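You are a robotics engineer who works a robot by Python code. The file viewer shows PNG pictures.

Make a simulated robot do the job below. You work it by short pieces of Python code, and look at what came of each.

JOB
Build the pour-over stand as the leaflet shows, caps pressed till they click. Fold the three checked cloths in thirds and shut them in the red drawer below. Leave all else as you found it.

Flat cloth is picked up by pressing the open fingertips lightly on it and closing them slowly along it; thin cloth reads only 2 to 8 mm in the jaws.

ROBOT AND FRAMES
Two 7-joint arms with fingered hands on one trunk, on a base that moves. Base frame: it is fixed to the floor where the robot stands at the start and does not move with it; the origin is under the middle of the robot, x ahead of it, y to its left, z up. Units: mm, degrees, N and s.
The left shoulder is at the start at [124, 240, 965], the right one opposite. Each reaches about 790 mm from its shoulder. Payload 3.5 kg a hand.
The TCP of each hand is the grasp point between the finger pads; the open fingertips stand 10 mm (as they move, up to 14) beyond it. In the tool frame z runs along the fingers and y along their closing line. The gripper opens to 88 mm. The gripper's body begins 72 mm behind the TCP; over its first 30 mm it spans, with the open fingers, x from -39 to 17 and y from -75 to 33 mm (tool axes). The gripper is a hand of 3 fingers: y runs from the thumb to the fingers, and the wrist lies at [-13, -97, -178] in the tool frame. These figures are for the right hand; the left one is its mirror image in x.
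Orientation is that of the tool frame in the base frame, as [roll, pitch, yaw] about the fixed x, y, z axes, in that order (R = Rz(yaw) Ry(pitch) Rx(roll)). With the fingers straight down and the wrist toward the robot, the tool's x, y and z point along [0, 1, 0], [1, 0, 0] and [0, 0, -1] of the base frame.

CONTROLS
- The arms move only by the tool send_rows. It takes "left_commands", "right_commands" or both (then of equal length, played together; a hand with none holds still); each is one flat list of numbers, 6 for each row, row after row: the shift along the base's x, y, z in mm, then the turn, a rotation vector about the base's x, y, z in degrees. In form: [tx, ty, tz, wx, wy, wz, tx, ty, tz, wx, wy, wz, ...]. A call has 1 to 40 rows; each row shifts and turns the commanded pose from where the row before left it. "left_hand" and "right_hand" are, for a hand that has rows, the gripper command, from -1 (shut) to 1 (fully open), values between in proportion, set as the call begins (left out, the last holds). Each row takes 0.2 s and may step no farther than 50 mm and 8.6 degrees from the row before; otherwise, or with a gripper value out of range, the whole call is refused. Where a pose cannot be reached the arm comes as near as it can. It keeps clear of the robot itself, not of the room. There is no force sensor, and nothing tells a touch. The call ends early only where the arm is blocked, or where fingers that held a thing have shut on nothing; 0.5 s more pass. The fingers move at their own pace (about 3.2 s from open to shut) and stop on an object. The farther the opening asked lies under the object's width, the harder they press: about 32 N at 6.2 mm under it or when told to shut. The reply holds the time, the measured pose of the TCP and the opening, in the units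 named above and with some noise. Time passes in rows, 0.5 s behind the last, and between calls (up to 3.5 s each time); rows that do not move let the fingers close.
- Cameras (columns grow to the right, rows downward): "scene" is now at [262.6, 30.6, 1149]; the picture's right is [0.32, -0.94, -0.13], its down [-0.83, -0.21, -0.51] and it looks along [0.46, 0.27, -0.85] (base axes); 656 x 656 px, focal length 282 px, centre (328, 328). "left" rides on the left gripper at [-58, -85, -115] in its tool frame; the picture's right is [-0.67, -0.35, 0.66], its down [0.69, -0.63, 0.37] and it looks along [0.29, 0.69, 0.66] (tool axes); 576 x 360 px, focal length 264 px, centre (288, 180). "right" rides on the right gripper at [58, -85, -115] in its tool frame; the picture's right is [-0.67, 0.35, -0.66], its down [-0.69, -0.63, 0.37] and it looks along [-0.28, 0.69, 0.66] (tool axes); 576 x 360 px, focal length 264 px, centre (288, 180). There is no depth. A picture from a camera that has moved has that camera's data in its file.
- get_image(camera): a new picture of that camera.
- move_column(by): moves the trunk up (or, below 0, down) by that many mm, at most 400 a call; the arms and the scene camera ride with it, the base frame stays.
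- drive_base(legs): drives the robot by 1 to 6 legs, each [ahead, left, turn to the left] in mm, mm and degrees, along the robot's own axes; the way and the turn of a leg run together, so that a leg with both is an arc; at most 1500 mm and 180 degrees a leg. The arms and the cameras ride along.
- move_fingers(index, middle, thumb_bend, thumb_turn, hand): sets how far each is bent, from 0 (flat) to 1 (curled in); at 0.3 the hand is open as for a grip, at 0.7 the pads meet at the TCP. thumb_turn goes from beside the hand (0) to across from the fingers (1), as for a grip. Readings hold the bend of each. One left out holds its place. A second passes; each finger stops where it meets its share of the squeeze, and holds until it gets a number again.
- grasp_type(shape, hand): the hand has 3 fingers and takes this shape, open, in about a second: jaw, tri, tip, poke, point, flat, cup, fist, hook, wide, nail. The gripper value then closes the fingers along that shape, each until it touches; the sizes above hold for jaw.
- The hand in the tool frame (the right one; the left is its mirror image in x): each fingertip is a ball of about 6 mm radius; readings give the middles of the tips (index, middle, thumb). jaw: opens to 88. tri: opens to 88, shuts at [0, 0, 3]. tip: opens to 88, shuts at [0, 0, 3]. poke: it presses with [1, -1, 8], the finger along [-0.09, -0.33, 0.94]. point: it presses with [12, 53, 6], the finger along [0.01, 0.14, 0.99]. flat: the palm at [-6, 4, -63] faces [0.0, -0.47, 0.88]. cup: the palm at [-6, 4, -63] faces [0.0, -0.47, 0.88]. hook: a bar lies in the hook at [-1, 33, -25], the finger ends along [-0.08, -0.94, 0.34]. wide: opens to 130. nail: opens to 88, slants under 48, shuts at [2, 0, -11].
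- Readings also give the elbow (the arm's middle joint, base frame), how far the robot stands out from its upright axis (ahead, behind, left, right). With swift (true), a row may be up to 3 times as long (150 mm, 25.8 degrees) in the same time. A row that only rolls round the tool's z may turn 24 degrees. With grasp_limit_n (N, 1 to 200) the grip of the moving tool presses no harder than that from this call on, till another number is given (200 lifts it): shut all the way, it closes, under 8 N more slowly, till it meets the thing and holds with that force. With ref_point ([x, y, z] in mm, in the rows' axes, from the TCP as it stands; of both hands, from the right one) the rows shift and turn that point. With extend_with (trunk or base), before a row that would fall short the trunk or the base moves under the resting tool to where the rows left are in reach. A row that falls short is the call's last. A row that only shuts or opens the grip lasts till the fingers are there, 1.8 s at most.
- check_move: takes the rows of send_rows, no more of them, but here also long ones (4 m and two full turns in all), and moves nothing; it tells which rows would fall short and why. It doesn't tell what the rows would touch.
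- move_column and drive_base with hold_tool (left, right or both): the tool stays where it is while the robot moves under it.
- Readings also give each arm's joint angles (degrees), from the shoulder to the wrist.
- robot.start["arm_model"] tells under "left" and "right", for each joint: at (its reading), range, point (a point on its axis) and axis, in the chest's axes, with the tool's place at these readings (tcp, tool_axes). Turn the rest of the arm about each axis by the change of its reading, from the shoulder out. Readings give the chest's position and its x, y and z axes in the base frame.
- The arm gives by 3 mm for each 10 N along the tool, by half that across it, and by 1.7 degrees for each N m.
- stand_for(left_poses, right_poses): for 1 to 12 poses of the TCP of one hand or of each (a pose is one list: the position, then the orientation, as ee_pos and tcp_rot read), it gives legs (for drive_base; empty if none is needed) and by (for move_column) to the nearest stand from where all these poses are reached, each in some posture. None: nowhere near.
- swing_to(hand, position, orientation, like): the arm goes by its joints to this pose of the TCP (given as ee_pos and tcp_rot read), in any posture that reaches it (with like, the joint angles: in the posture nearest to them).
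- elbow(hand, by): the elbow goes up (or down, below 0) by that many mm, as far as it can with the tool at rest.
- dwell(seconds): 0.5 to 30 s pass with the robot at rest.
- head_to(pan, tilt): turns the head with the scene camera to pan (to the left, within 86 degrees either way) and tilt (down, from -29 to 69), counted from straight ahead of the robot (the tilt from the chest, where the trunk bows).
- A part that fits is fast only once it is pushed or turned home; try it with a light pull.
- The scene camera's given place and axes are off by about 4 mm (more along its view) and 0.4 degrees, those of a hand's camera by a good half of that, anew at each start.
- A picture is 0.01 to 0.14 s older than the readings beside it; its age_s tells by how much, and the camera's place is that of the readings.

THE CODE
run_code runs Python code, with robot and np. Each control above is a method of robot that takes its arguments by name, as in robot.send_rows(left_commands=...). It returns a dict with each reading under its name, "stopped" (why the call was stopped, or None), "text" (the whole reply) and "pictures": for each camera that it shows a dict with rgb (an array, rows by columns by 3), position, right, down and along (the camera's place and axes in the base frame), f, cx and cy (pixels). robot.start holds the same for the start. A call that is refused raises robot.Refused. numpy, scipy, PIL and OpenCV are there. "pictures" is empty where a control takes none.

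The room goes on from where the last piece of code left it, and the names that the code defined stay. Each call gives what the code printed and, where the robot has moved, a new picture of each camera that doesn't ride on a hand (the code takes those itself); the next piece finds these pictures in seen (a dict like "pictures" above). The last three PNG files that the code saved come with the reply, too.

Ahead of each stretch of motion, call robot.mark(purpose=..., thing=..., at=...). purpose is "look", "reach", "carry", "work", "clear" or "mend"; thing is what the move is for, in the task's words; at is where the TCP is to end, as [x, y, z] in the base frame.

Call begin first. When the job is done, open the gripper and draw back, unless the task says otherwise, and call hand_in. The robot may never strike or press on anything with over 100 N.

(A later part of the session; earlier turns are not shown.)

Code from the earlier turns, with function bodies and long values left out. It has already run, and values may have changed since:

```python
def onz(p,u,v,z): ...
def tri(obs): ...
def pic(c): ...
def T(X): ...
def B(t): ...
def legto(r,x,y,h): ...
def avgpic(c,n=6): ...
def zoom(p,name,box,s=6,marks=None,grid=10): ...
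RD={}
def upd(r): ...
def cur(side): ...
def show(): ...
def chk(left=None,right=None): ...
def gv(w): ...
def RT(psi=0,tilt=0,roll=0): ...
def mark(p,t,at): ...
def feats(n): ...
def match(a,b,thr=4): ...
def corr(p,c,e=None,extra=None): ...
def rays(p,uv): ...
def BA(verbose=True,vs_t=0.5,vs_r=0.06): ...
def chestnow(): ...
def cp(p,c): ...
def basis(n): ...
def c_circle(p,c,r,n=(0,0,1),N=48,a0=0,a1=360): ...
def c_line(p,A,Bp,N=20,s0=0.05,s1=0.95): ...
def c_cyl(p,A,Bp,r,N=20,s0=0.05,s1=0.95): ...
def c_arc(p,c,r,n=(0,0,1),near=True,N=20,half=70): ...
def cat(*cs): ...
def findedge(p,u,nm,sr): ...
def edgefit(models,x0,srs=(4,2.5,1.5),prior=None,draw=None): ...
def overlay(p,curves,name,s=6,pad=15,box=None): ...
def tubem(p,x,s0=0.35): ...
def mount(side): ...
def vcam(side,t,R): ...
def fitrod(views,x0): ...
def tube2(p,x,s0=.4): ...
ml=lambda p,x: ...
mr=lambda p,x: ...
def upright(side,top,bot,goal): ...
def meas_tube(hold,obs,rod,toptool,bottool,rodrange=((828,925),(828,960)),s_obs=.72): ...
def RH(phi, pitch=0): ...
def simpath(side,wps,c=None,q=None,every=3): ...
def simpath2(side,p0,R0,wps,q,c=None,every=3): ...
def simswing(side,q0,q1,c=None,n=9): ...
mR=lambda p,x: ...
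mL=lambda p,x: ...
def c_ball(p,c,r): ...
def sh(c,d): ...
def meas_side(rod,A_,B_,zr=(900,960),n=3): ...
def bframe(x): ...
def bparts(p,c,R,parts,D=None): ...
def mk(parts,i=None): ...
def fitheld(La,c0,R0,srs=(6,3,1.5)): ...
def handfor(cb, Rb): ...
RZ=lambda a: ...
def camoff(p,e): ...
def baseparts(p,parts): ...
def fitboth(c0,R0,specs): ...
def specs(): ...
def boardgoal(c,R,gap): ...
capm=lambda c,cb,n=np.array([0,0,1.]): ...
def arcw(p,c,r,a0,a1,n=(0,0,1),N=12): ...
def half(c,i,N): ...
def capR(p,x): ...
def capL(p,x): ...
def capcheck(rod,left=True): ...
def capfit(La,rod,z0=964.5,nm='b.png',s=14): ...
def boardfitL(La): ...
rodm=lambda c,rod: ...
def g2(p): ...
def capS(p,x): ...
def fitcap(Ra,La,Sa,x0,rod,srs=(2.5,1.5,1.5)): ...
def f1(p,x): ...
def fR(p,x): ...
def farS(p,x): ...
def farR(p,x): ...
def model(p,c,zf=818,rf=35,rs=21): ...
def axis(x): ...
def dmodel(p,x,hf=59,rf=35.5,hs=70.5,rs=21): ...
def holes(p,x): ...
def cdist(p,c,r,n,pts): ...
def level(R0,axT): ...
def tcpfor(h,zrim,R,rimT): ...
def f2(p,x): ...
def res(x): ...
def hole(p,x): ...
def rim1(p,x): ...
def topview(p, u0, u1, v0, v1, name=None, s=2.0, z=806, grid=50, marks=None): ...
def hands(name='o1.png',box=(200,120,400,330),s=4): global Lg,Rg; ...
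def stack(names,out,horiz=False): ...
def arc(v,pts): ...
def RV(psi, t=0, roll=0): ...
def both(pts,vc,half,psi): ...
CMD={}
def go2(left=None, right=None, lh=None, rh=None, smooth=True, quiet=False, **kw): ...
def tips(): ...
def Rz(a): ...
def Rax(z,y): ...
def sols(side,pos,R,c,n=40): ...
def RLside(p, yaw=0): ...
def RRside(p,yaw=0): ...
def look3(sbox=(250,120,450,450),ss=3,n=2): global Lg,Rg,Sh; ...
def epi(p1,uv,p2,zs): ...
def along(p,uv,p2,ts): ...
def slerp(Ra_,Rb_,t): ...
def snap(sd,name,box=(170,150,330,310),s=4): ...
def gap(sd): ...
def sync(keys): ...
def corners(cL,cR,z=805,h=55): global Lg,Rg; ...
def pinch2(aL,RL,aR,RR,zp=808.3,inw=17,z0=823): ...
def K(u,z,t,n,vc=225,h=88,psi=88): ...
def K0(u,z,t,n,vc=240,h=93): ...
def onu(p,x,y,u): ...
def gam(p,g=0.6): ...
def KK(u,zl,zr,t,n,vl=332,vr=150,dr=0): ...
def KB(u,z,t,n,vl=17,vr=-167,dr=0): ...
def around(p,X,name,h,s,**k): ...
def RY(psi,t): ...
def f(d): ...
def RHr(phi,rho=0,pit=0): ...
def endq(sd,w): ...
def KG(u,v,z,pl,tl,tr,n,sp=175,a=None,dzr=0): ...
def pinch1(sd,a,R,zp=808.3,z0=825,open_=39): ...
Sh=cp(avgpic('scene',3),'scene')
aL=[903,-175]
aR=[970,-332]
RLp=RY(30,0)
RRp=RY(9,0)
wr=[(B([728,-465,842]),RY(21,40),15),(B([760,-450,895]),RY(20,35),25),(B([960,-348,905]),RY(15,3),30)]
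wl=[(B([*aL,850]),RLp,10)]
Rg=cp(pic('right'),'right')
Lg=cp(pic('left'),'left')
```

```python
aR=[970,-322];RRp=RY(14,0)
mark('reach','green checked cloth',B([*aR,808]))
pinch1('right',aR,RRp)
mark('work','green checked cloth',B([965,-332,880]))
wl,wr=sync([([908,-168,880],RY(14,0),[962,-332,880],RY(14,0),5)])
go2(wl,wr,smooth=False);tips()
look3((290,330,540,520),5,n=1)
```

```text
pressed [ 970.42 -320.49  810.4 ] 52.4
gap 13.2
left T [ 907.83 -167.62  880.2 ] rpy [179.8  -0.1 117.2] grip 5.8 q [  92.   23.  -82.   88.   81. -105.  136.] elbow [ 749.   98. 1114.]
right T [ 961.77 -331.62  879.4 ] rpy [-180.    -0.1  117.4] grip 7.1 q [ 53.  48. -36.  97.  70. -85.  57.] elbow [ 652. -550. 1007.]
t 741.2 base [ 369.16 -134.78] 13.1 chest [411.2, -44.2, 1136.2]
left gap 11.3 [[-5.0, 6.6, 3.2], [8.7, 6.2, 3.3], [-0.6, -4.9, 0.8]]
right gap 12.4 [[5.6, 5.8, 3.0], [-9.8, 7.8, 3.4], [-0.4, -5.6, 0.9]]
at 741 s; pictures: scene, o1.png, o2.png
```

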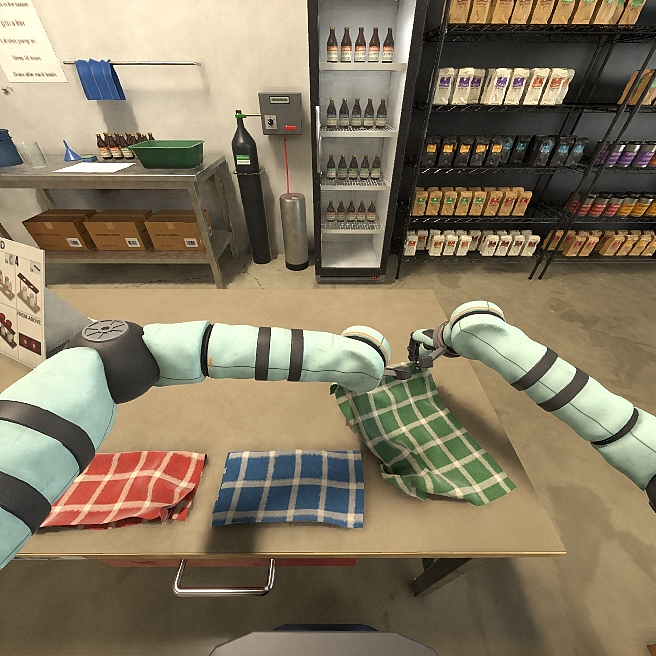

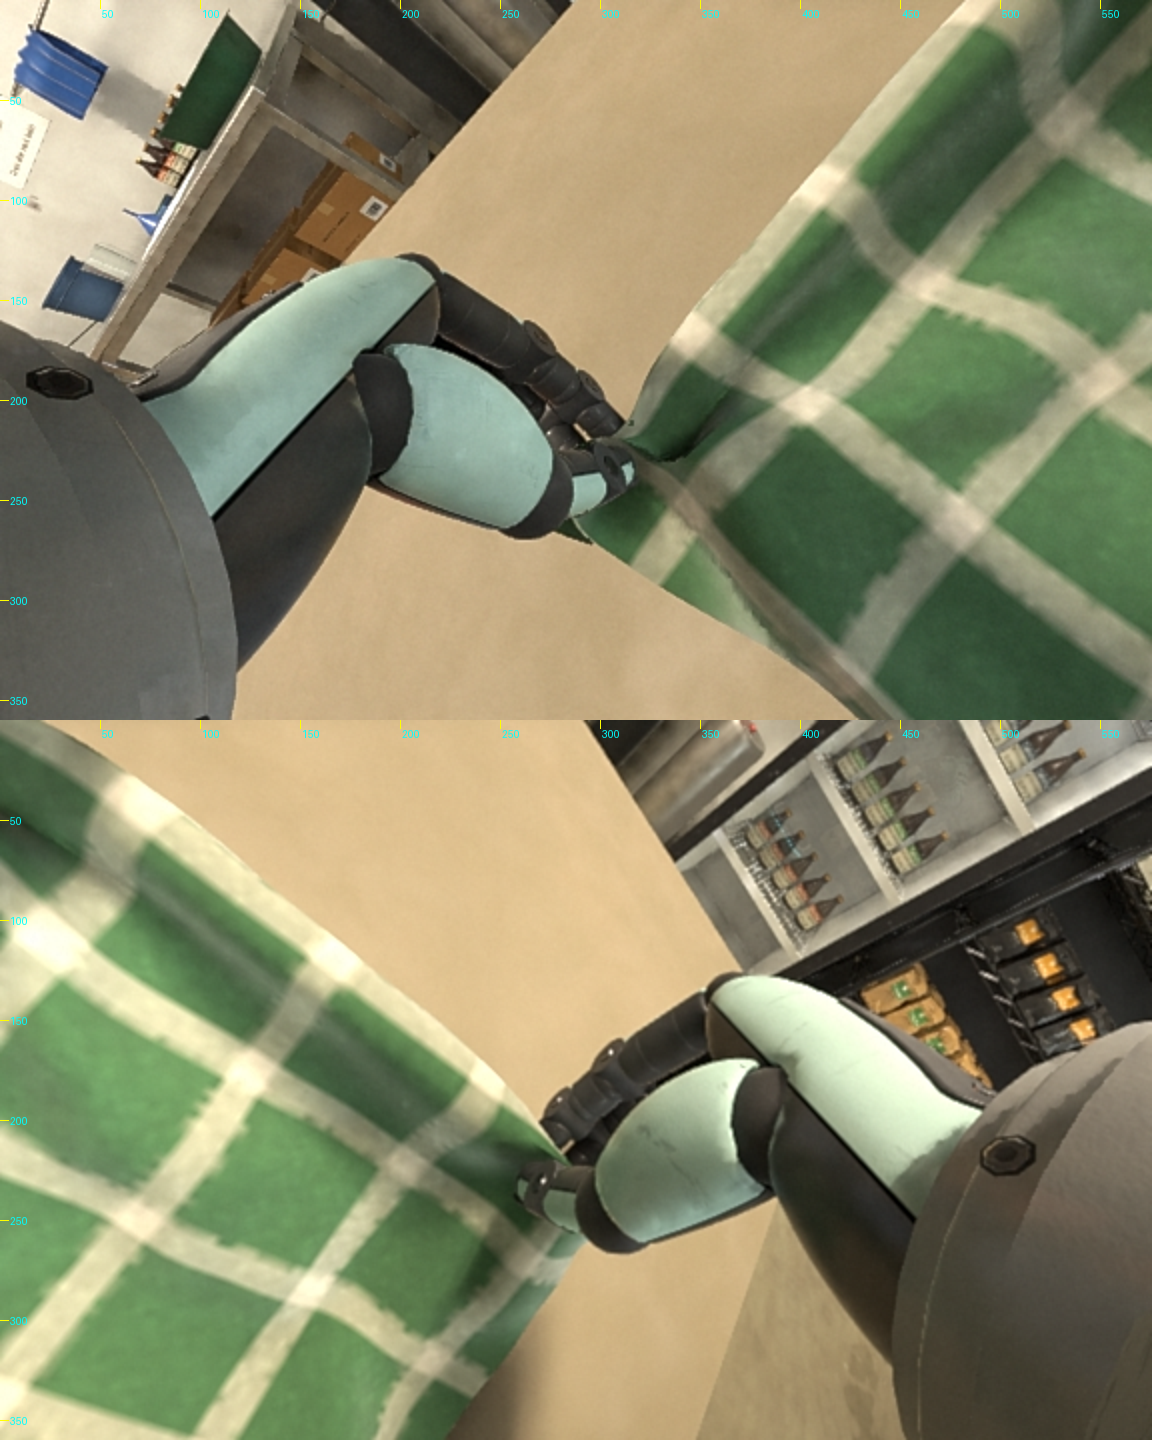

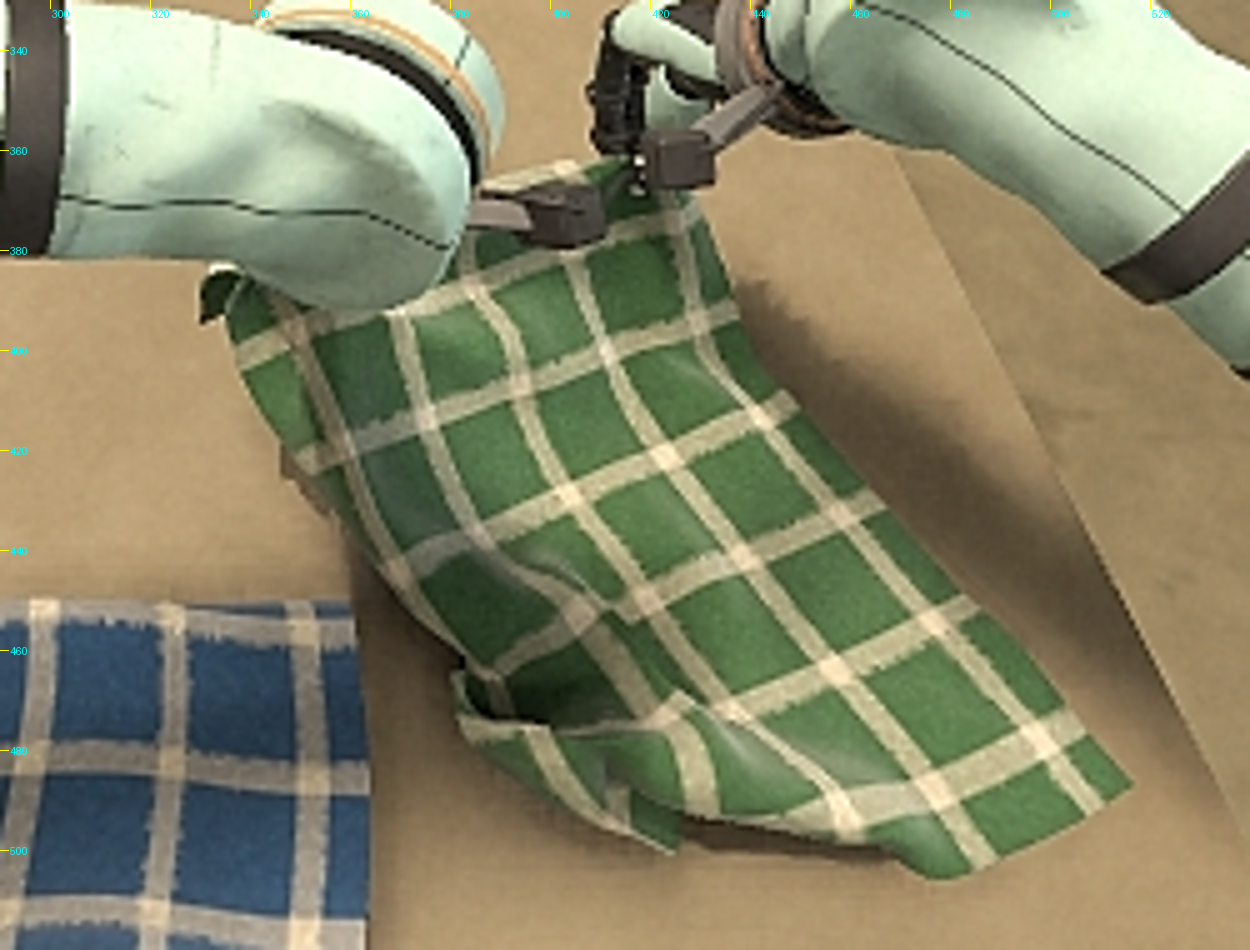

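```python
keys=[([900,-140,1040],RY(10,8),[935,-318,1040],RY(10,8),6),([860,-80,1165],RY(3,22),[870,-265,1165],RY(3,22),6),([840,-52,1185],RY(0,25),[840,-238,1185],RY(0,25),2)]
wl,wr=sync(keys)
for sd,w in(('left',wl),('right',wr)):
    p,R=cur(sd);print(sd);simpath2(sd,p,R,w,np.array(RD[sd+'_joint angles'],float),every=7)
t=chk(wl,wr)
if 'every row' in t:
    mark('work','green checked cloth',B([840,-238,1185]))
    go2(wl,wr,smooth=True);tips()
    look3((220,200,440,420),5,n=1)
```

```text
left
0 [ 908. -168.  880.] [  91.   23.  -82.   87.   80. -104.  135.] 0.0 elb [ 748.   96. 1112.] wr [ 810. -179. 1058.]
7 [ 893. -130. 1061.] [ 107.   39.  -75.  106.   95. -116.  137.] 0.0 elb [ 737.  149. 1224.] wr [ 766. -137. 1218.]
14 [ 840.  -52. 1185.] [ 114.   61.  -65.  129.   99. -118.  130.] 0.0 elb [ 678.  247. 1278.] wr [ 677.  -39. 1305.]
right
0 [ 962. -332.  879.] [ 53.  48. -36.  96.  69. -84.  56.] 0.0 elb [ 654. -549. 1005.] wr [ 871. -368. 1057.]
7 [ 924. -309. 1061.] [  68.   57.  -33.  115.   84. -106.   83.] 0.0 elb [ 674. -566. 1092.] wr [ 800. -341. 1218.]
14 [ 840. -238. 1185.] [ 100.   58.  -48.  130.  103. -133.  131.] 0.0 elb [ 698. -525. 1222.] wr [ 677. -251. 1305.]
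14 every row is in reach
left fingertips at the last pose, as now bent (base frame): [[839.0, 136.0, 1184.0], [836.0, 150.0, 1184.0], [826.0, 137.0, 1181.0]]
right fingertips at the last pose, as now bent (base frame): [[877.0, -35.0, 1184.0], [882.0, -48.0, 1185.0], [867.0, -43.0, 1181.0]]
left T [ 840.99  -51.14 1184.7 ] rpy [154.8   0.1 103.2] grip 5.8 q [ 115.   62.  -66.  129.   99. -117.  131.] elbow [ 676.  248. 1285.]
right T [ 840.84 -236.23 1184.2 ] rpy [155.1   0.  103.2] grip 6.2 q [ 100.   58.  -48.  130.  104. -134.  131.] elbow [ 698. -523. 1224.]
t 744.9 base [ 369.16 -134.78] 13.1 chest [410.1, -43.2, 1137.4]
left gap 11.3 [[-5.0, 6.6, 3.2], [8.7, 6.2, 3.3], [-0.6, -4.9, 0.8]]
right gap 13.5 [[5.1, 7.5, 3.1], [-9.0, 8.1, 2.3], [1.1, -5.7, 0.9]]
at 747 s; pictures: scene, o1.png, o2.png
```

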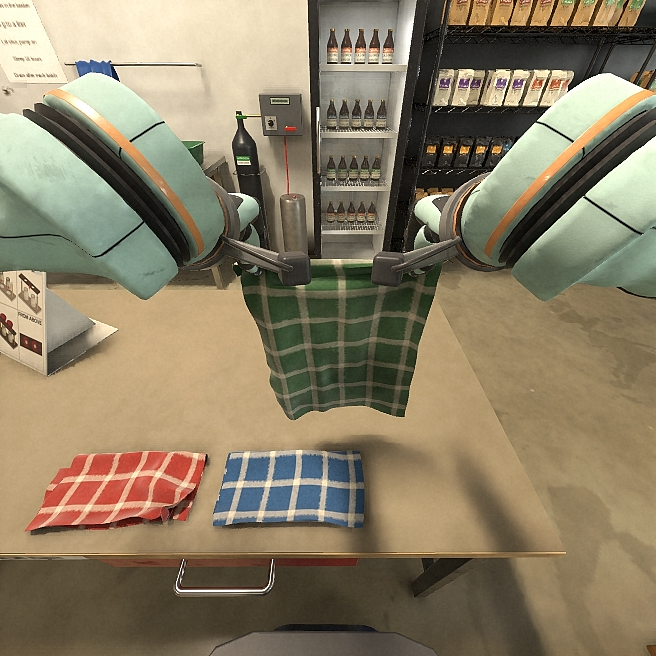

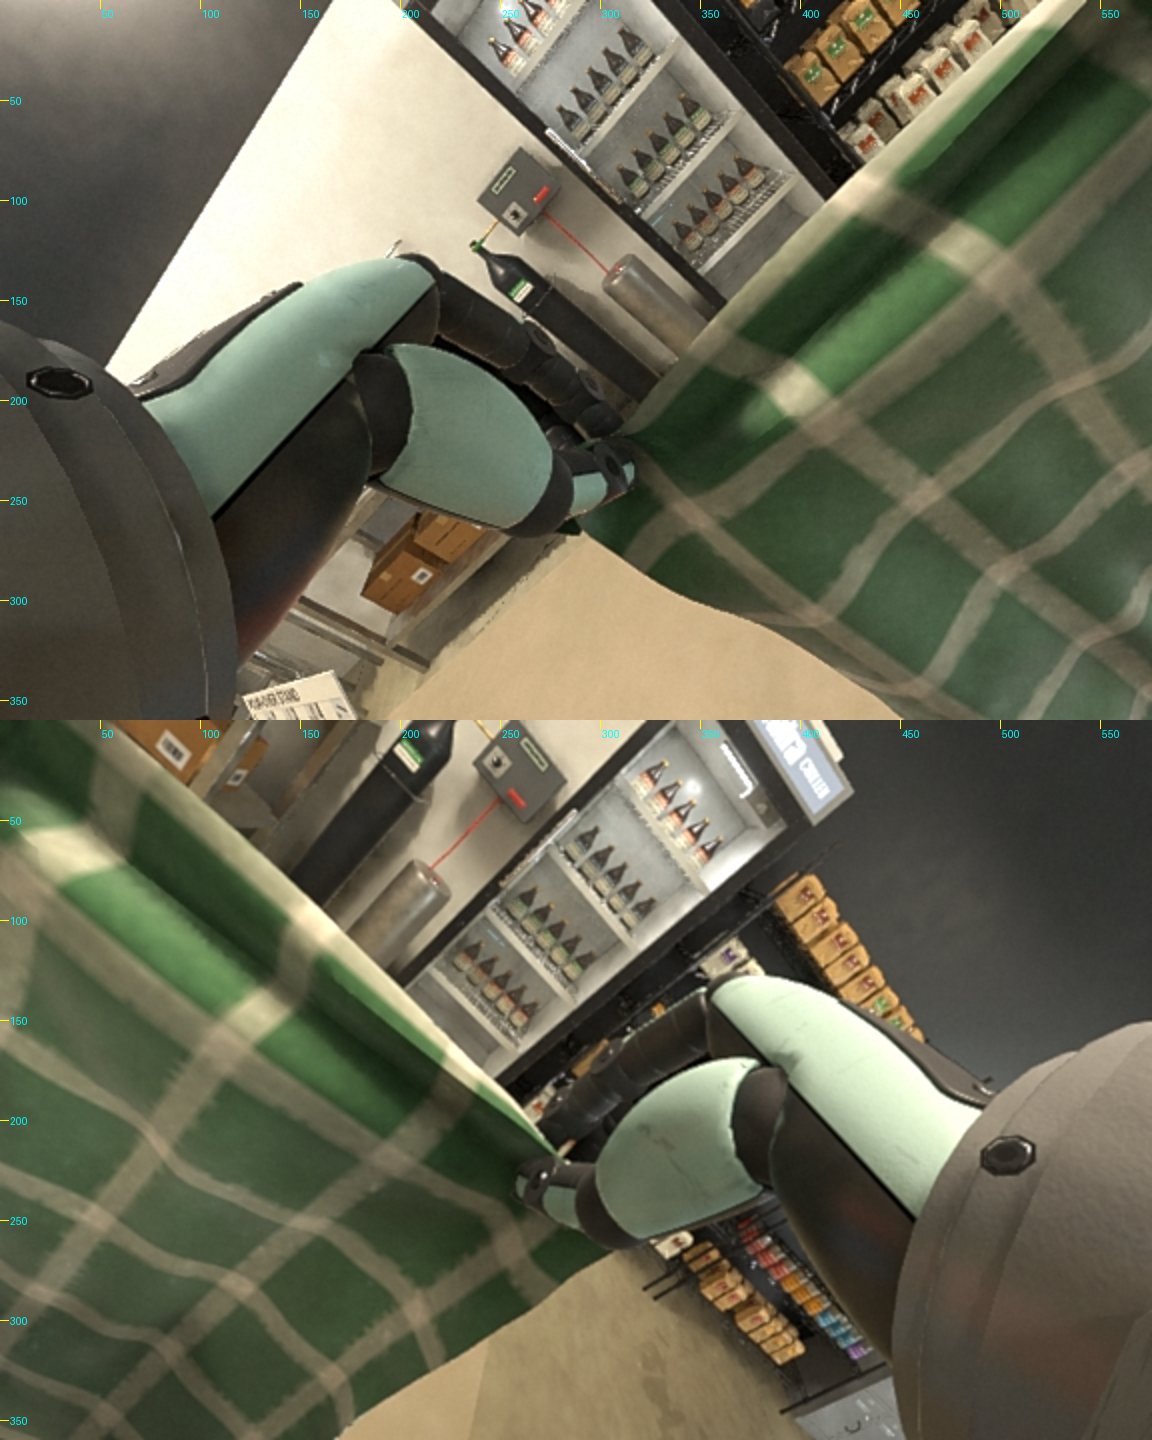

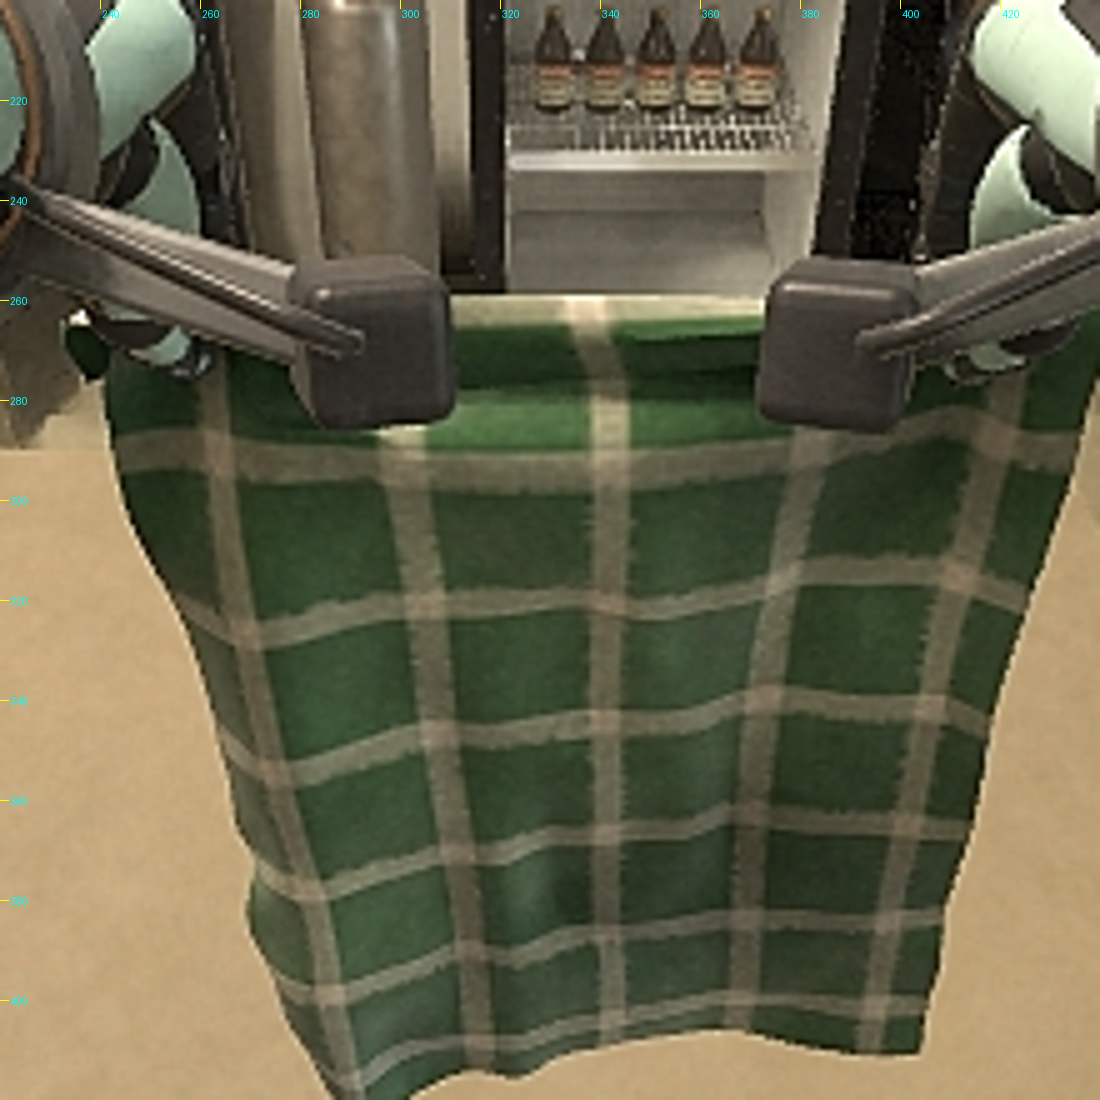

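```python
mark('carry','green checked cloth',B([702,-432,1185]))
g=B([238,-332,0])
upd(robot.drive_base(legs=[legto(RD,g[0],g[1],13.1)]));CMD.clear();show()
def KC(u,z,t,n,vc,h=93): return ([u,vc+h,z],RV(0,t),[u,vc-h,z],RV(0,t),n)
keys=[KC(695,1150,22,2,-336),KC(702,1122,20,2,-337),KC(740,1090,18,3,-341),KC(985,850,22,16,-352),KC(1018,820,24,4,-353)]
wl,wr=sync(keys)
t=chk(wl,wr)
```

```text
left T [ 709.91 -257.5  1185.4 ] rpy [154.7  -0.2 103.1] grip 5.8 q [ 115.   62.  -66.  130.   99. -118.  131.] elbow [ 547.   43. 1286.]
right T [ 710.27 -442.6  1184.5 ] rpy [155.1  -0.1 103.1] grip 4.6 q [  99.   58.  -48.  130.  104. -133.  131.] elbow [ 568. -728. 1224.]
t 749.2 base [ 240.37 -337.46] 13.0 chest [330.0, -272.7, 1137.5]
27 left hand would fall short: row 27 (row 27: the arm is stretched; short by 3.0 mm and 0.0 degrees; the last pose is in reach with the trunk moved by -100.0 mm; with extend_with the robot looks for a place from which the rows are in reach)
left fingertips at the last pose, as now bent (base frame): [[1060.0, -25.0, 819.0], [1057.0, -11.0, 819.0], [1047.0, -24.0, 816.0]]
right fingertips at the last pose, as now bent (base frame): [[1099.0, -196.0, 819.0], [1103.0, -210.0, 819.0], [1089.0, -203.0, 816.0]]
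at 750 s; pictures: scene
```

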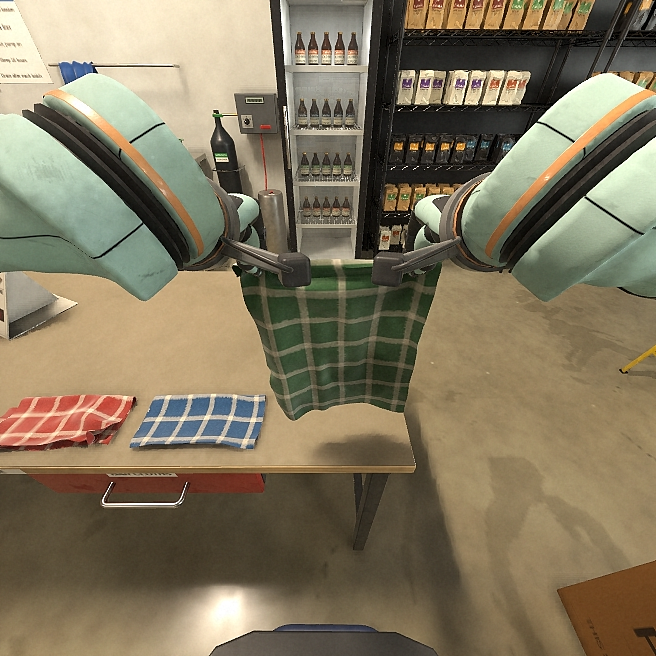

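```python
look3((220,230,440,460),5,n=2)
topview(Sh,620,900,-520,-140,'o3.png',s=3,z=804,grid=25)
```

```text
at 752 s; pictures: o1.png, o2.png, o3.png
```

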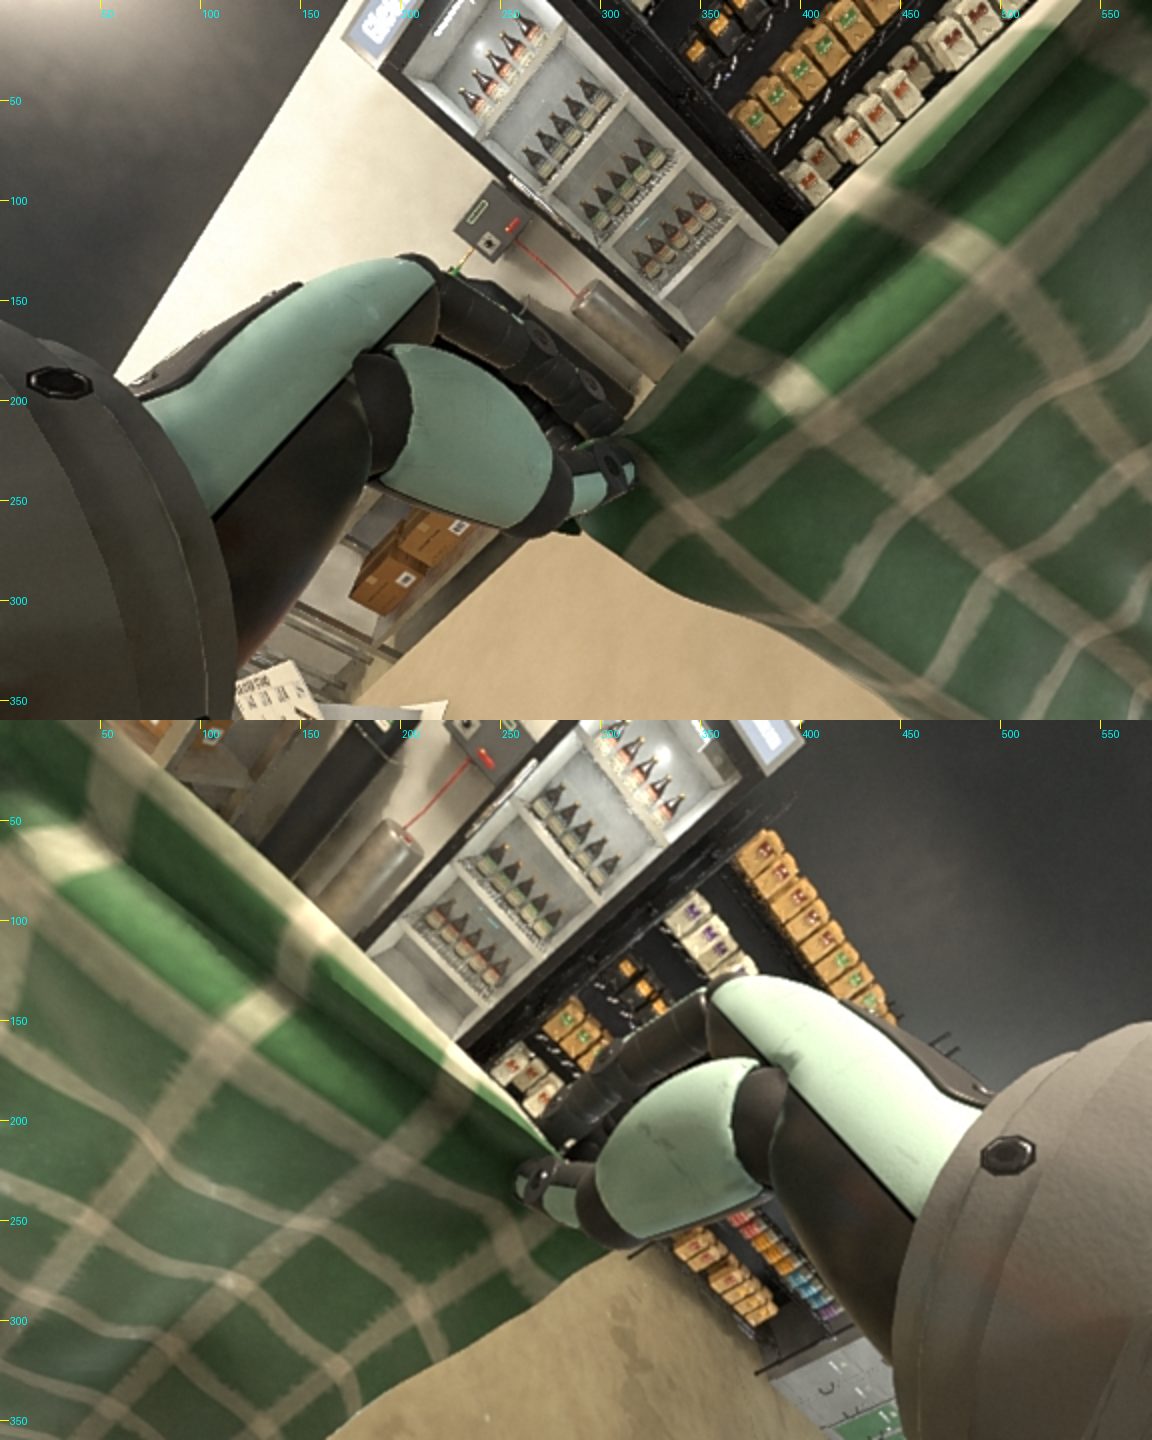

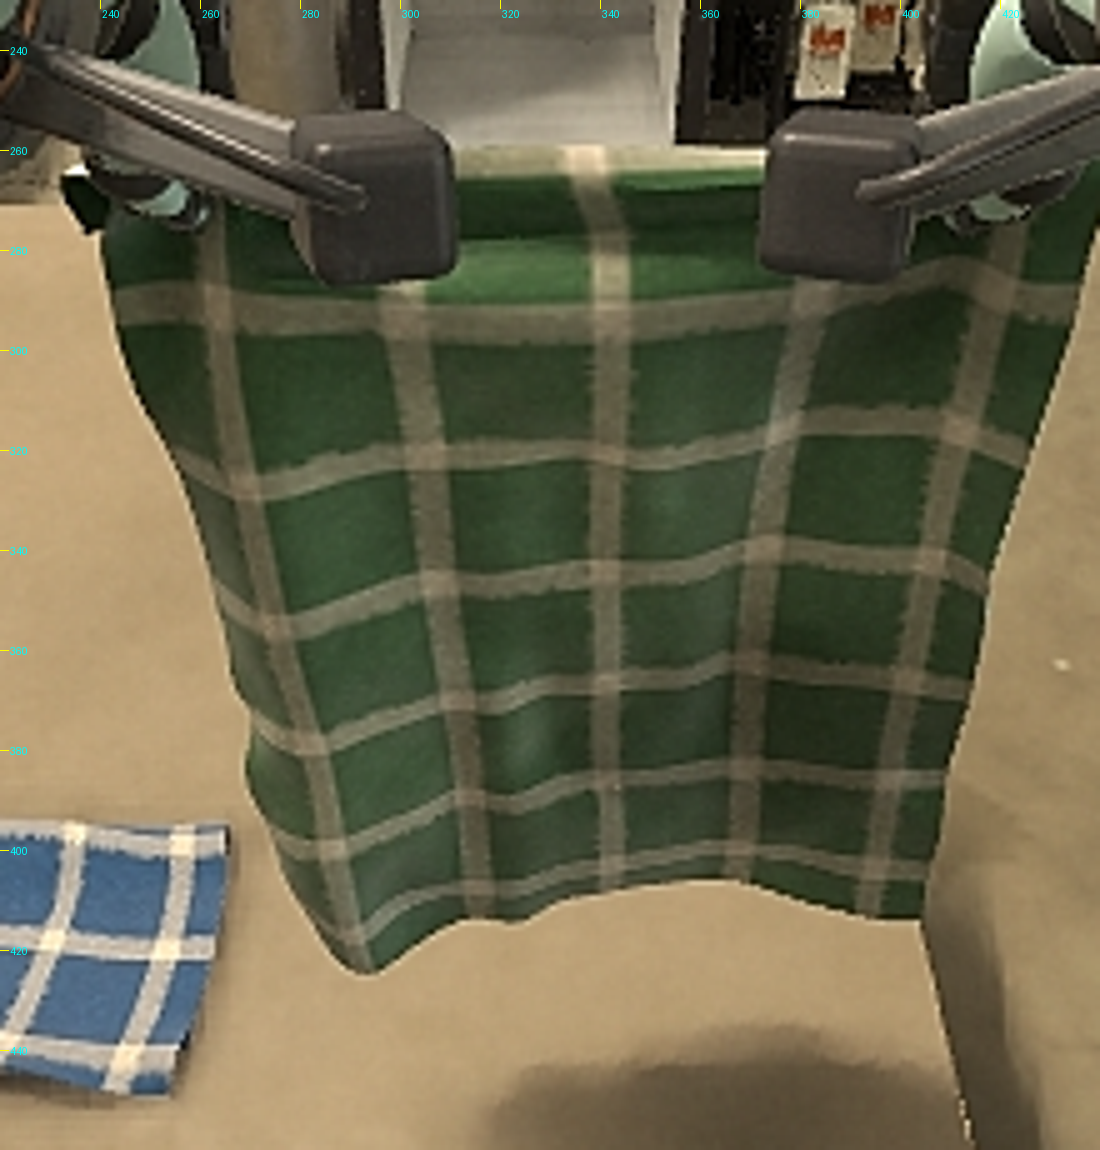

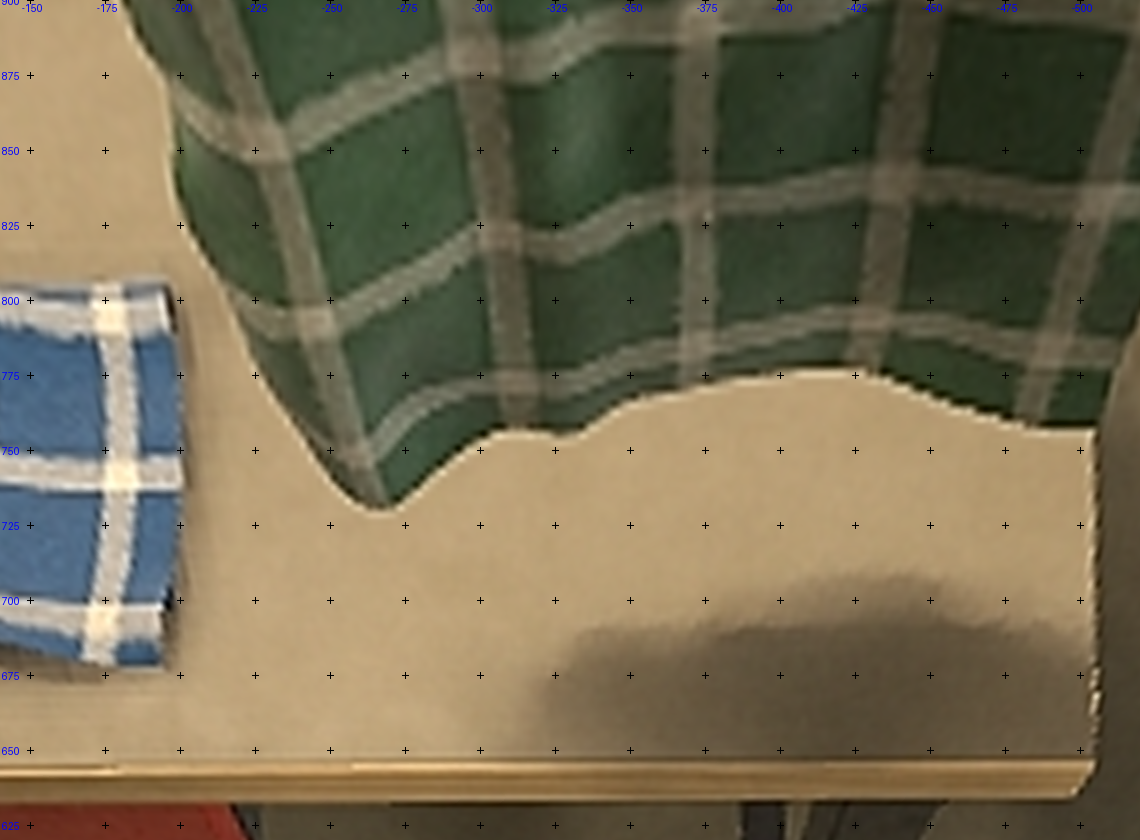

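```python
keys=[KC(682,1140,22,3,-326),KC(688,1116,20,2,-327),KC(726,1084,18,3,-334),KC(972,848,22,16,-348),KC(1006,820,25,4,-349)]
wl,wr=sync(keys)
t=chk(wl,wr)
if 'every row' in t:
    mark('work','green checked cloth',B([1006,-442,820]))
    go2(wl,wr,smooth=False);tips()
    look3((240,300,440,470),6,n=2)
    topview(Sh,620,1080,-520,-140,'o3.png',s=2.6,z=805,grid=25)
```

```text
28 every row is in reach
left fingertips at the last pose, as now bent (base frame): [[1048.0, -24.0, 818.0], [1044.0, -11.0, 818.0], [1034.0, -23.0, 815.0]]
right fingertips at the last pose, as now bent (base frame): [[1087.0, -195.0, 819.0], [1090.0, -209.0, 819.0], [1076.0, -202.0, 815.0]]
left T [1008.72 -255.58  818.4 ] rpy [155.1   0.  102.9] grip 5.8 q [ 80.  16. -82.  34.  27. -36.  93.] elbow [ 604. -119. 1045.]
right T [1007.93 -439.9   818.3 ] rpy [155.3  -0.2 103.2] grip 4.6 q [ 75.  19. -67.  38.  20. -38.  84.] elbow [ 597. -578. 1029.]
t 758.2 base [ 240.41 -337.27] 13.0 chest [332.0, -270.6, 1137.7]
left gap 11.3 [[-5.0, 6.6, 3.2], [8.7, 6.2, 3.3], [-0.6, -4.9, 0.8]]
right gap 13.0 [[5.1, 7.5, 3.1], [-9.4, 7.0, 3.3], [1.1, -5.7, 0.9]]
at 758 s; pictures: scene, o1.png, o2.png, o3.png
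```

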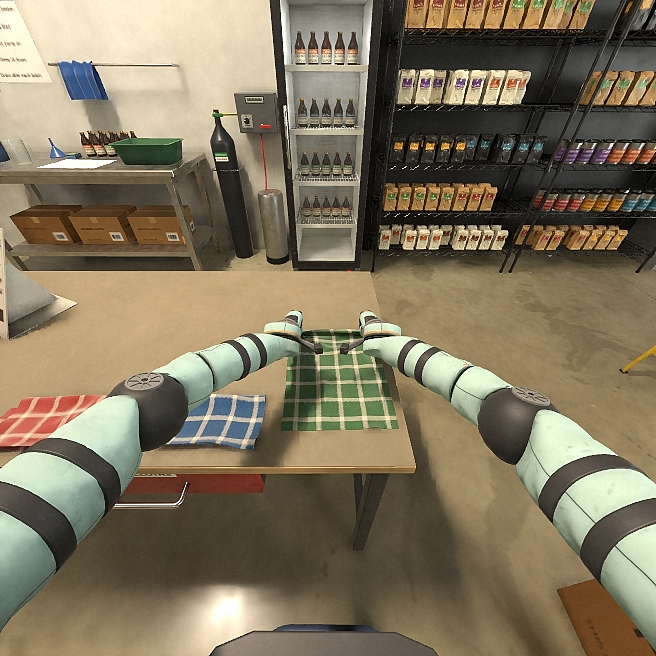

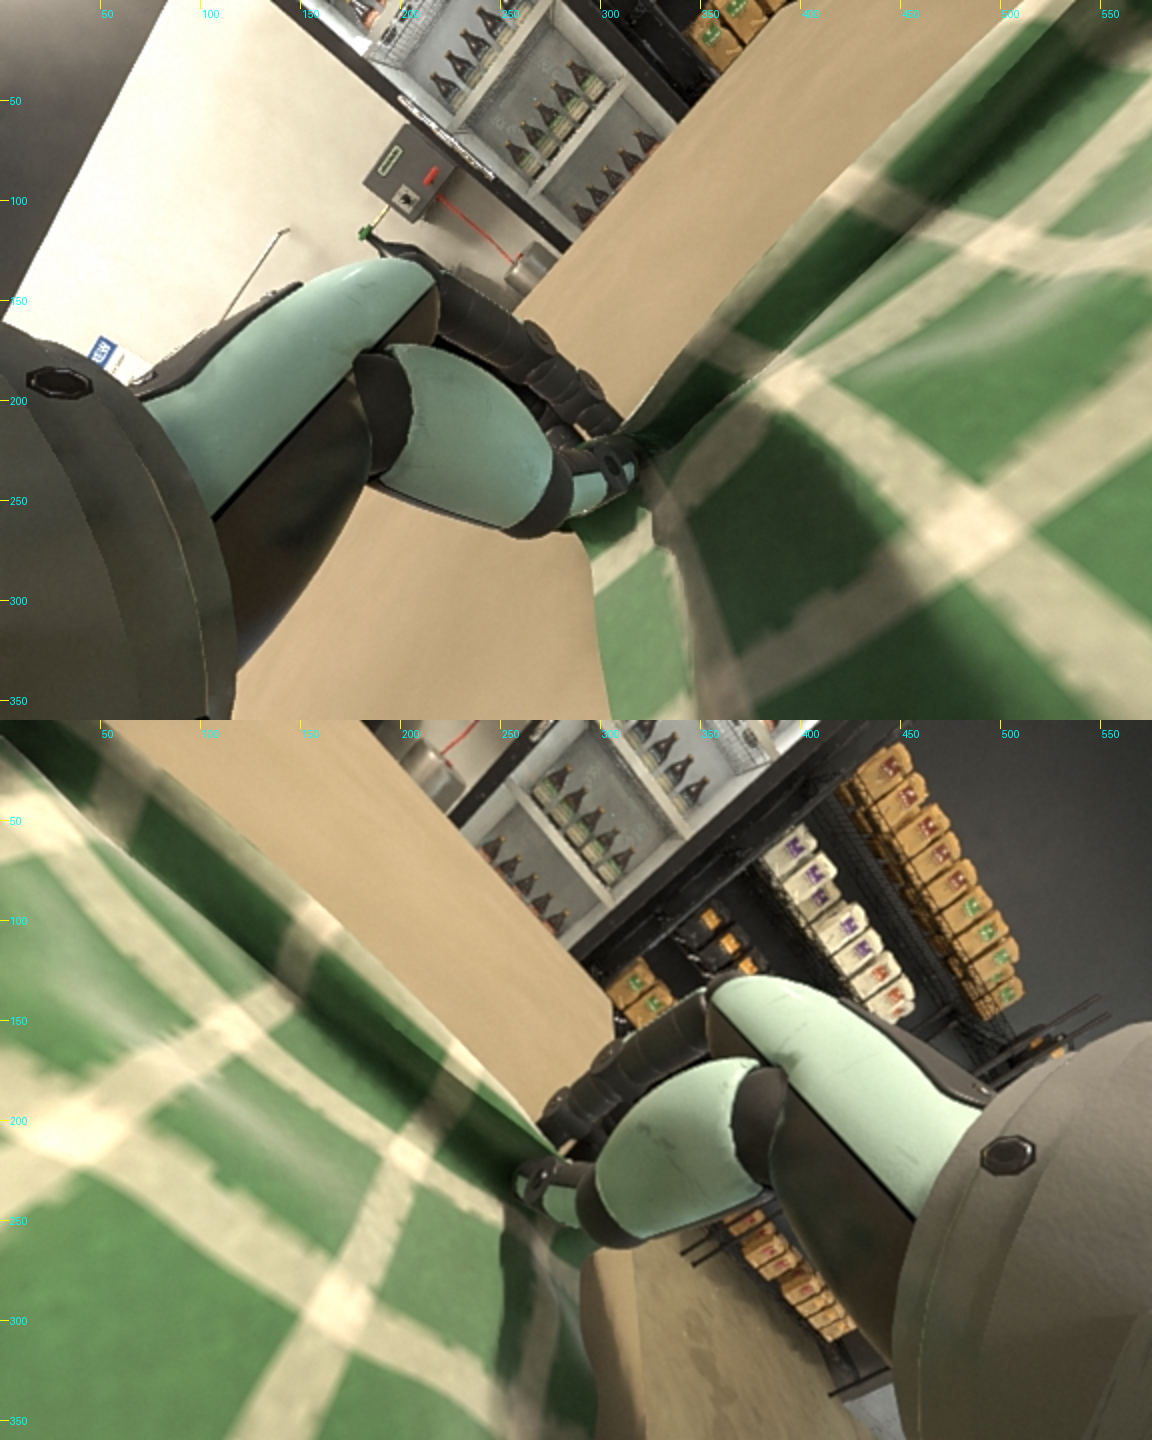

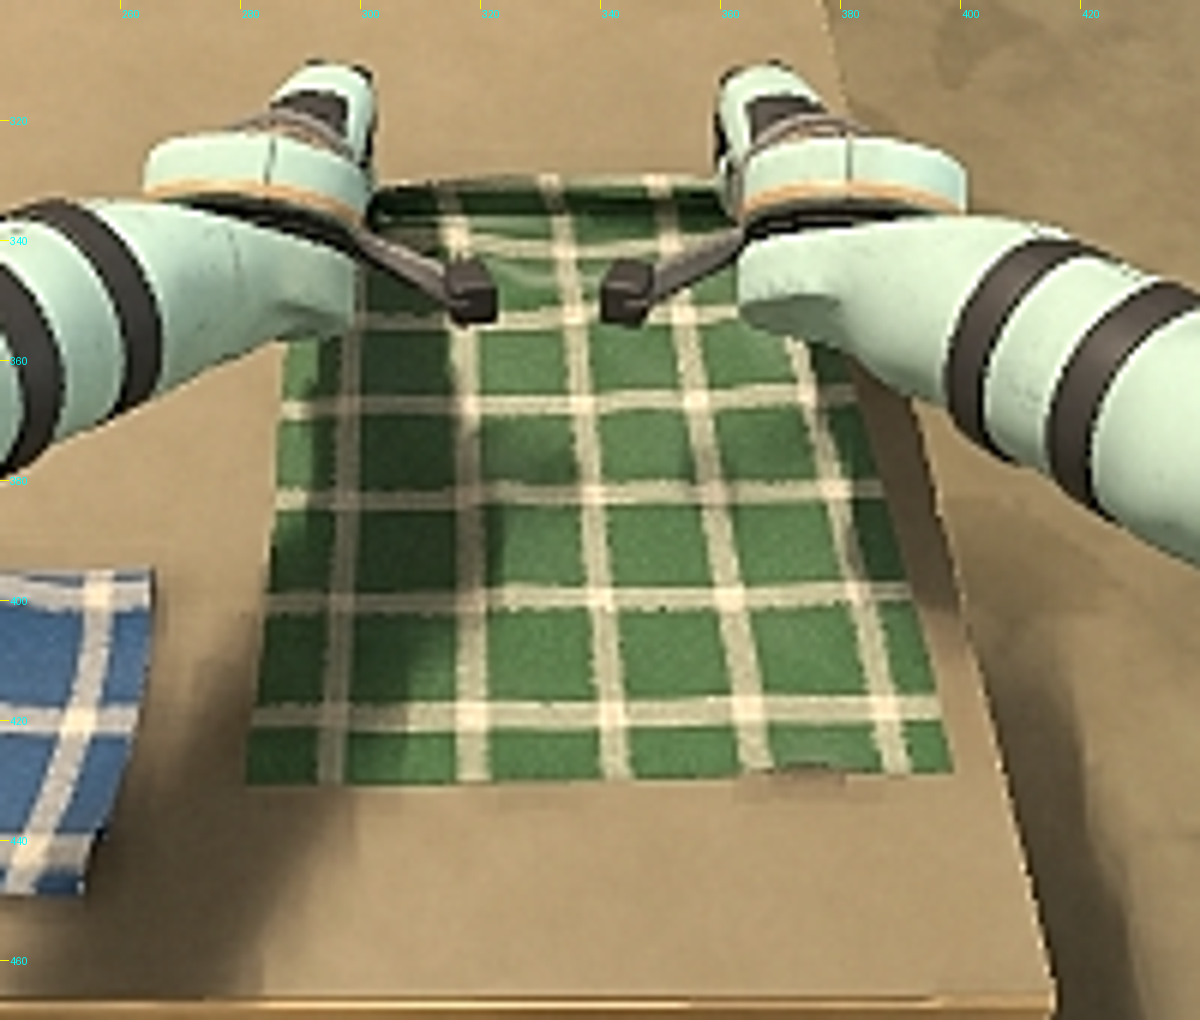

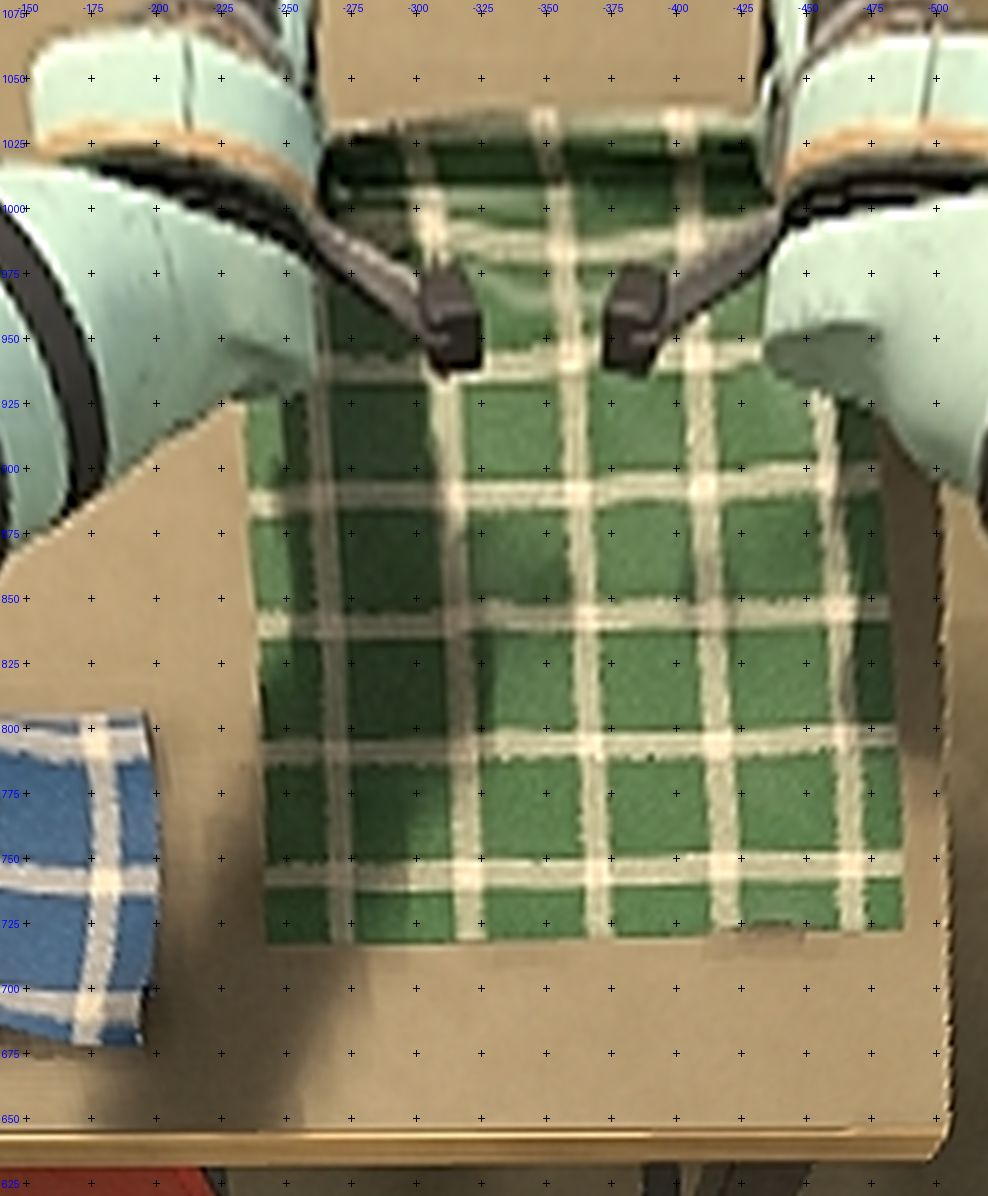

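```python
mark('clear','green checked cloth',B([1000,-442,865]))
wl,wr=sync([KC(1008,826,25,4,-348)])
go2(wl,wr,lh=gv(39),rh=gv(39),smooth=False,quiet=True)
mark('reach','green checked cloth',B([838,-448,850]))
Rg_=RV(1.5)
go2([(B([1002,-256,868]),RV(0,22),20),(B([836,-266,852]),Rg_,25)],[(B([1002,-441,868]),RV(0,22),20),(B([840,-449,852]),Rg_,25)])
Lg=cp(avgpic('left',2),'left');Rg=cp(avgpic('right',2),'right');Sh=cp(avgpic('scene',2),'scene')
topview(Lg,700,1100,-400,-200,'a.png',s=3,z=805,grid=25,marks=[[836,-266]]);topview(Rg,700,1100,-510,-310,'b.png',s=3,z=805,grid=25,marks=[[840,-449]]);stack(['a.png','b.png'],'o1.png',True)
```

```text
left T [ 836.92 -266.32  850.3 ] rpy [-179.8   -0.1  104.6] grip 38.6 q [ 82.  39. -80.  89.  67. -80. 103.] elbow [ 602.  -11. 1095.]
right T [ 840.54 -449.3   850.2 ] rpy [179.9  -0.2 104.6] grip 38.2 q [ 70.  42. -64.  92.  63. -83.  90.] elbow [ 576. -701. 1052.]
t 763.7 base [ 240.41 -337.27] 13.0 chest [331.6, -270.6, 1138.0]
at 764 s; pictures: scene, o1.png
```

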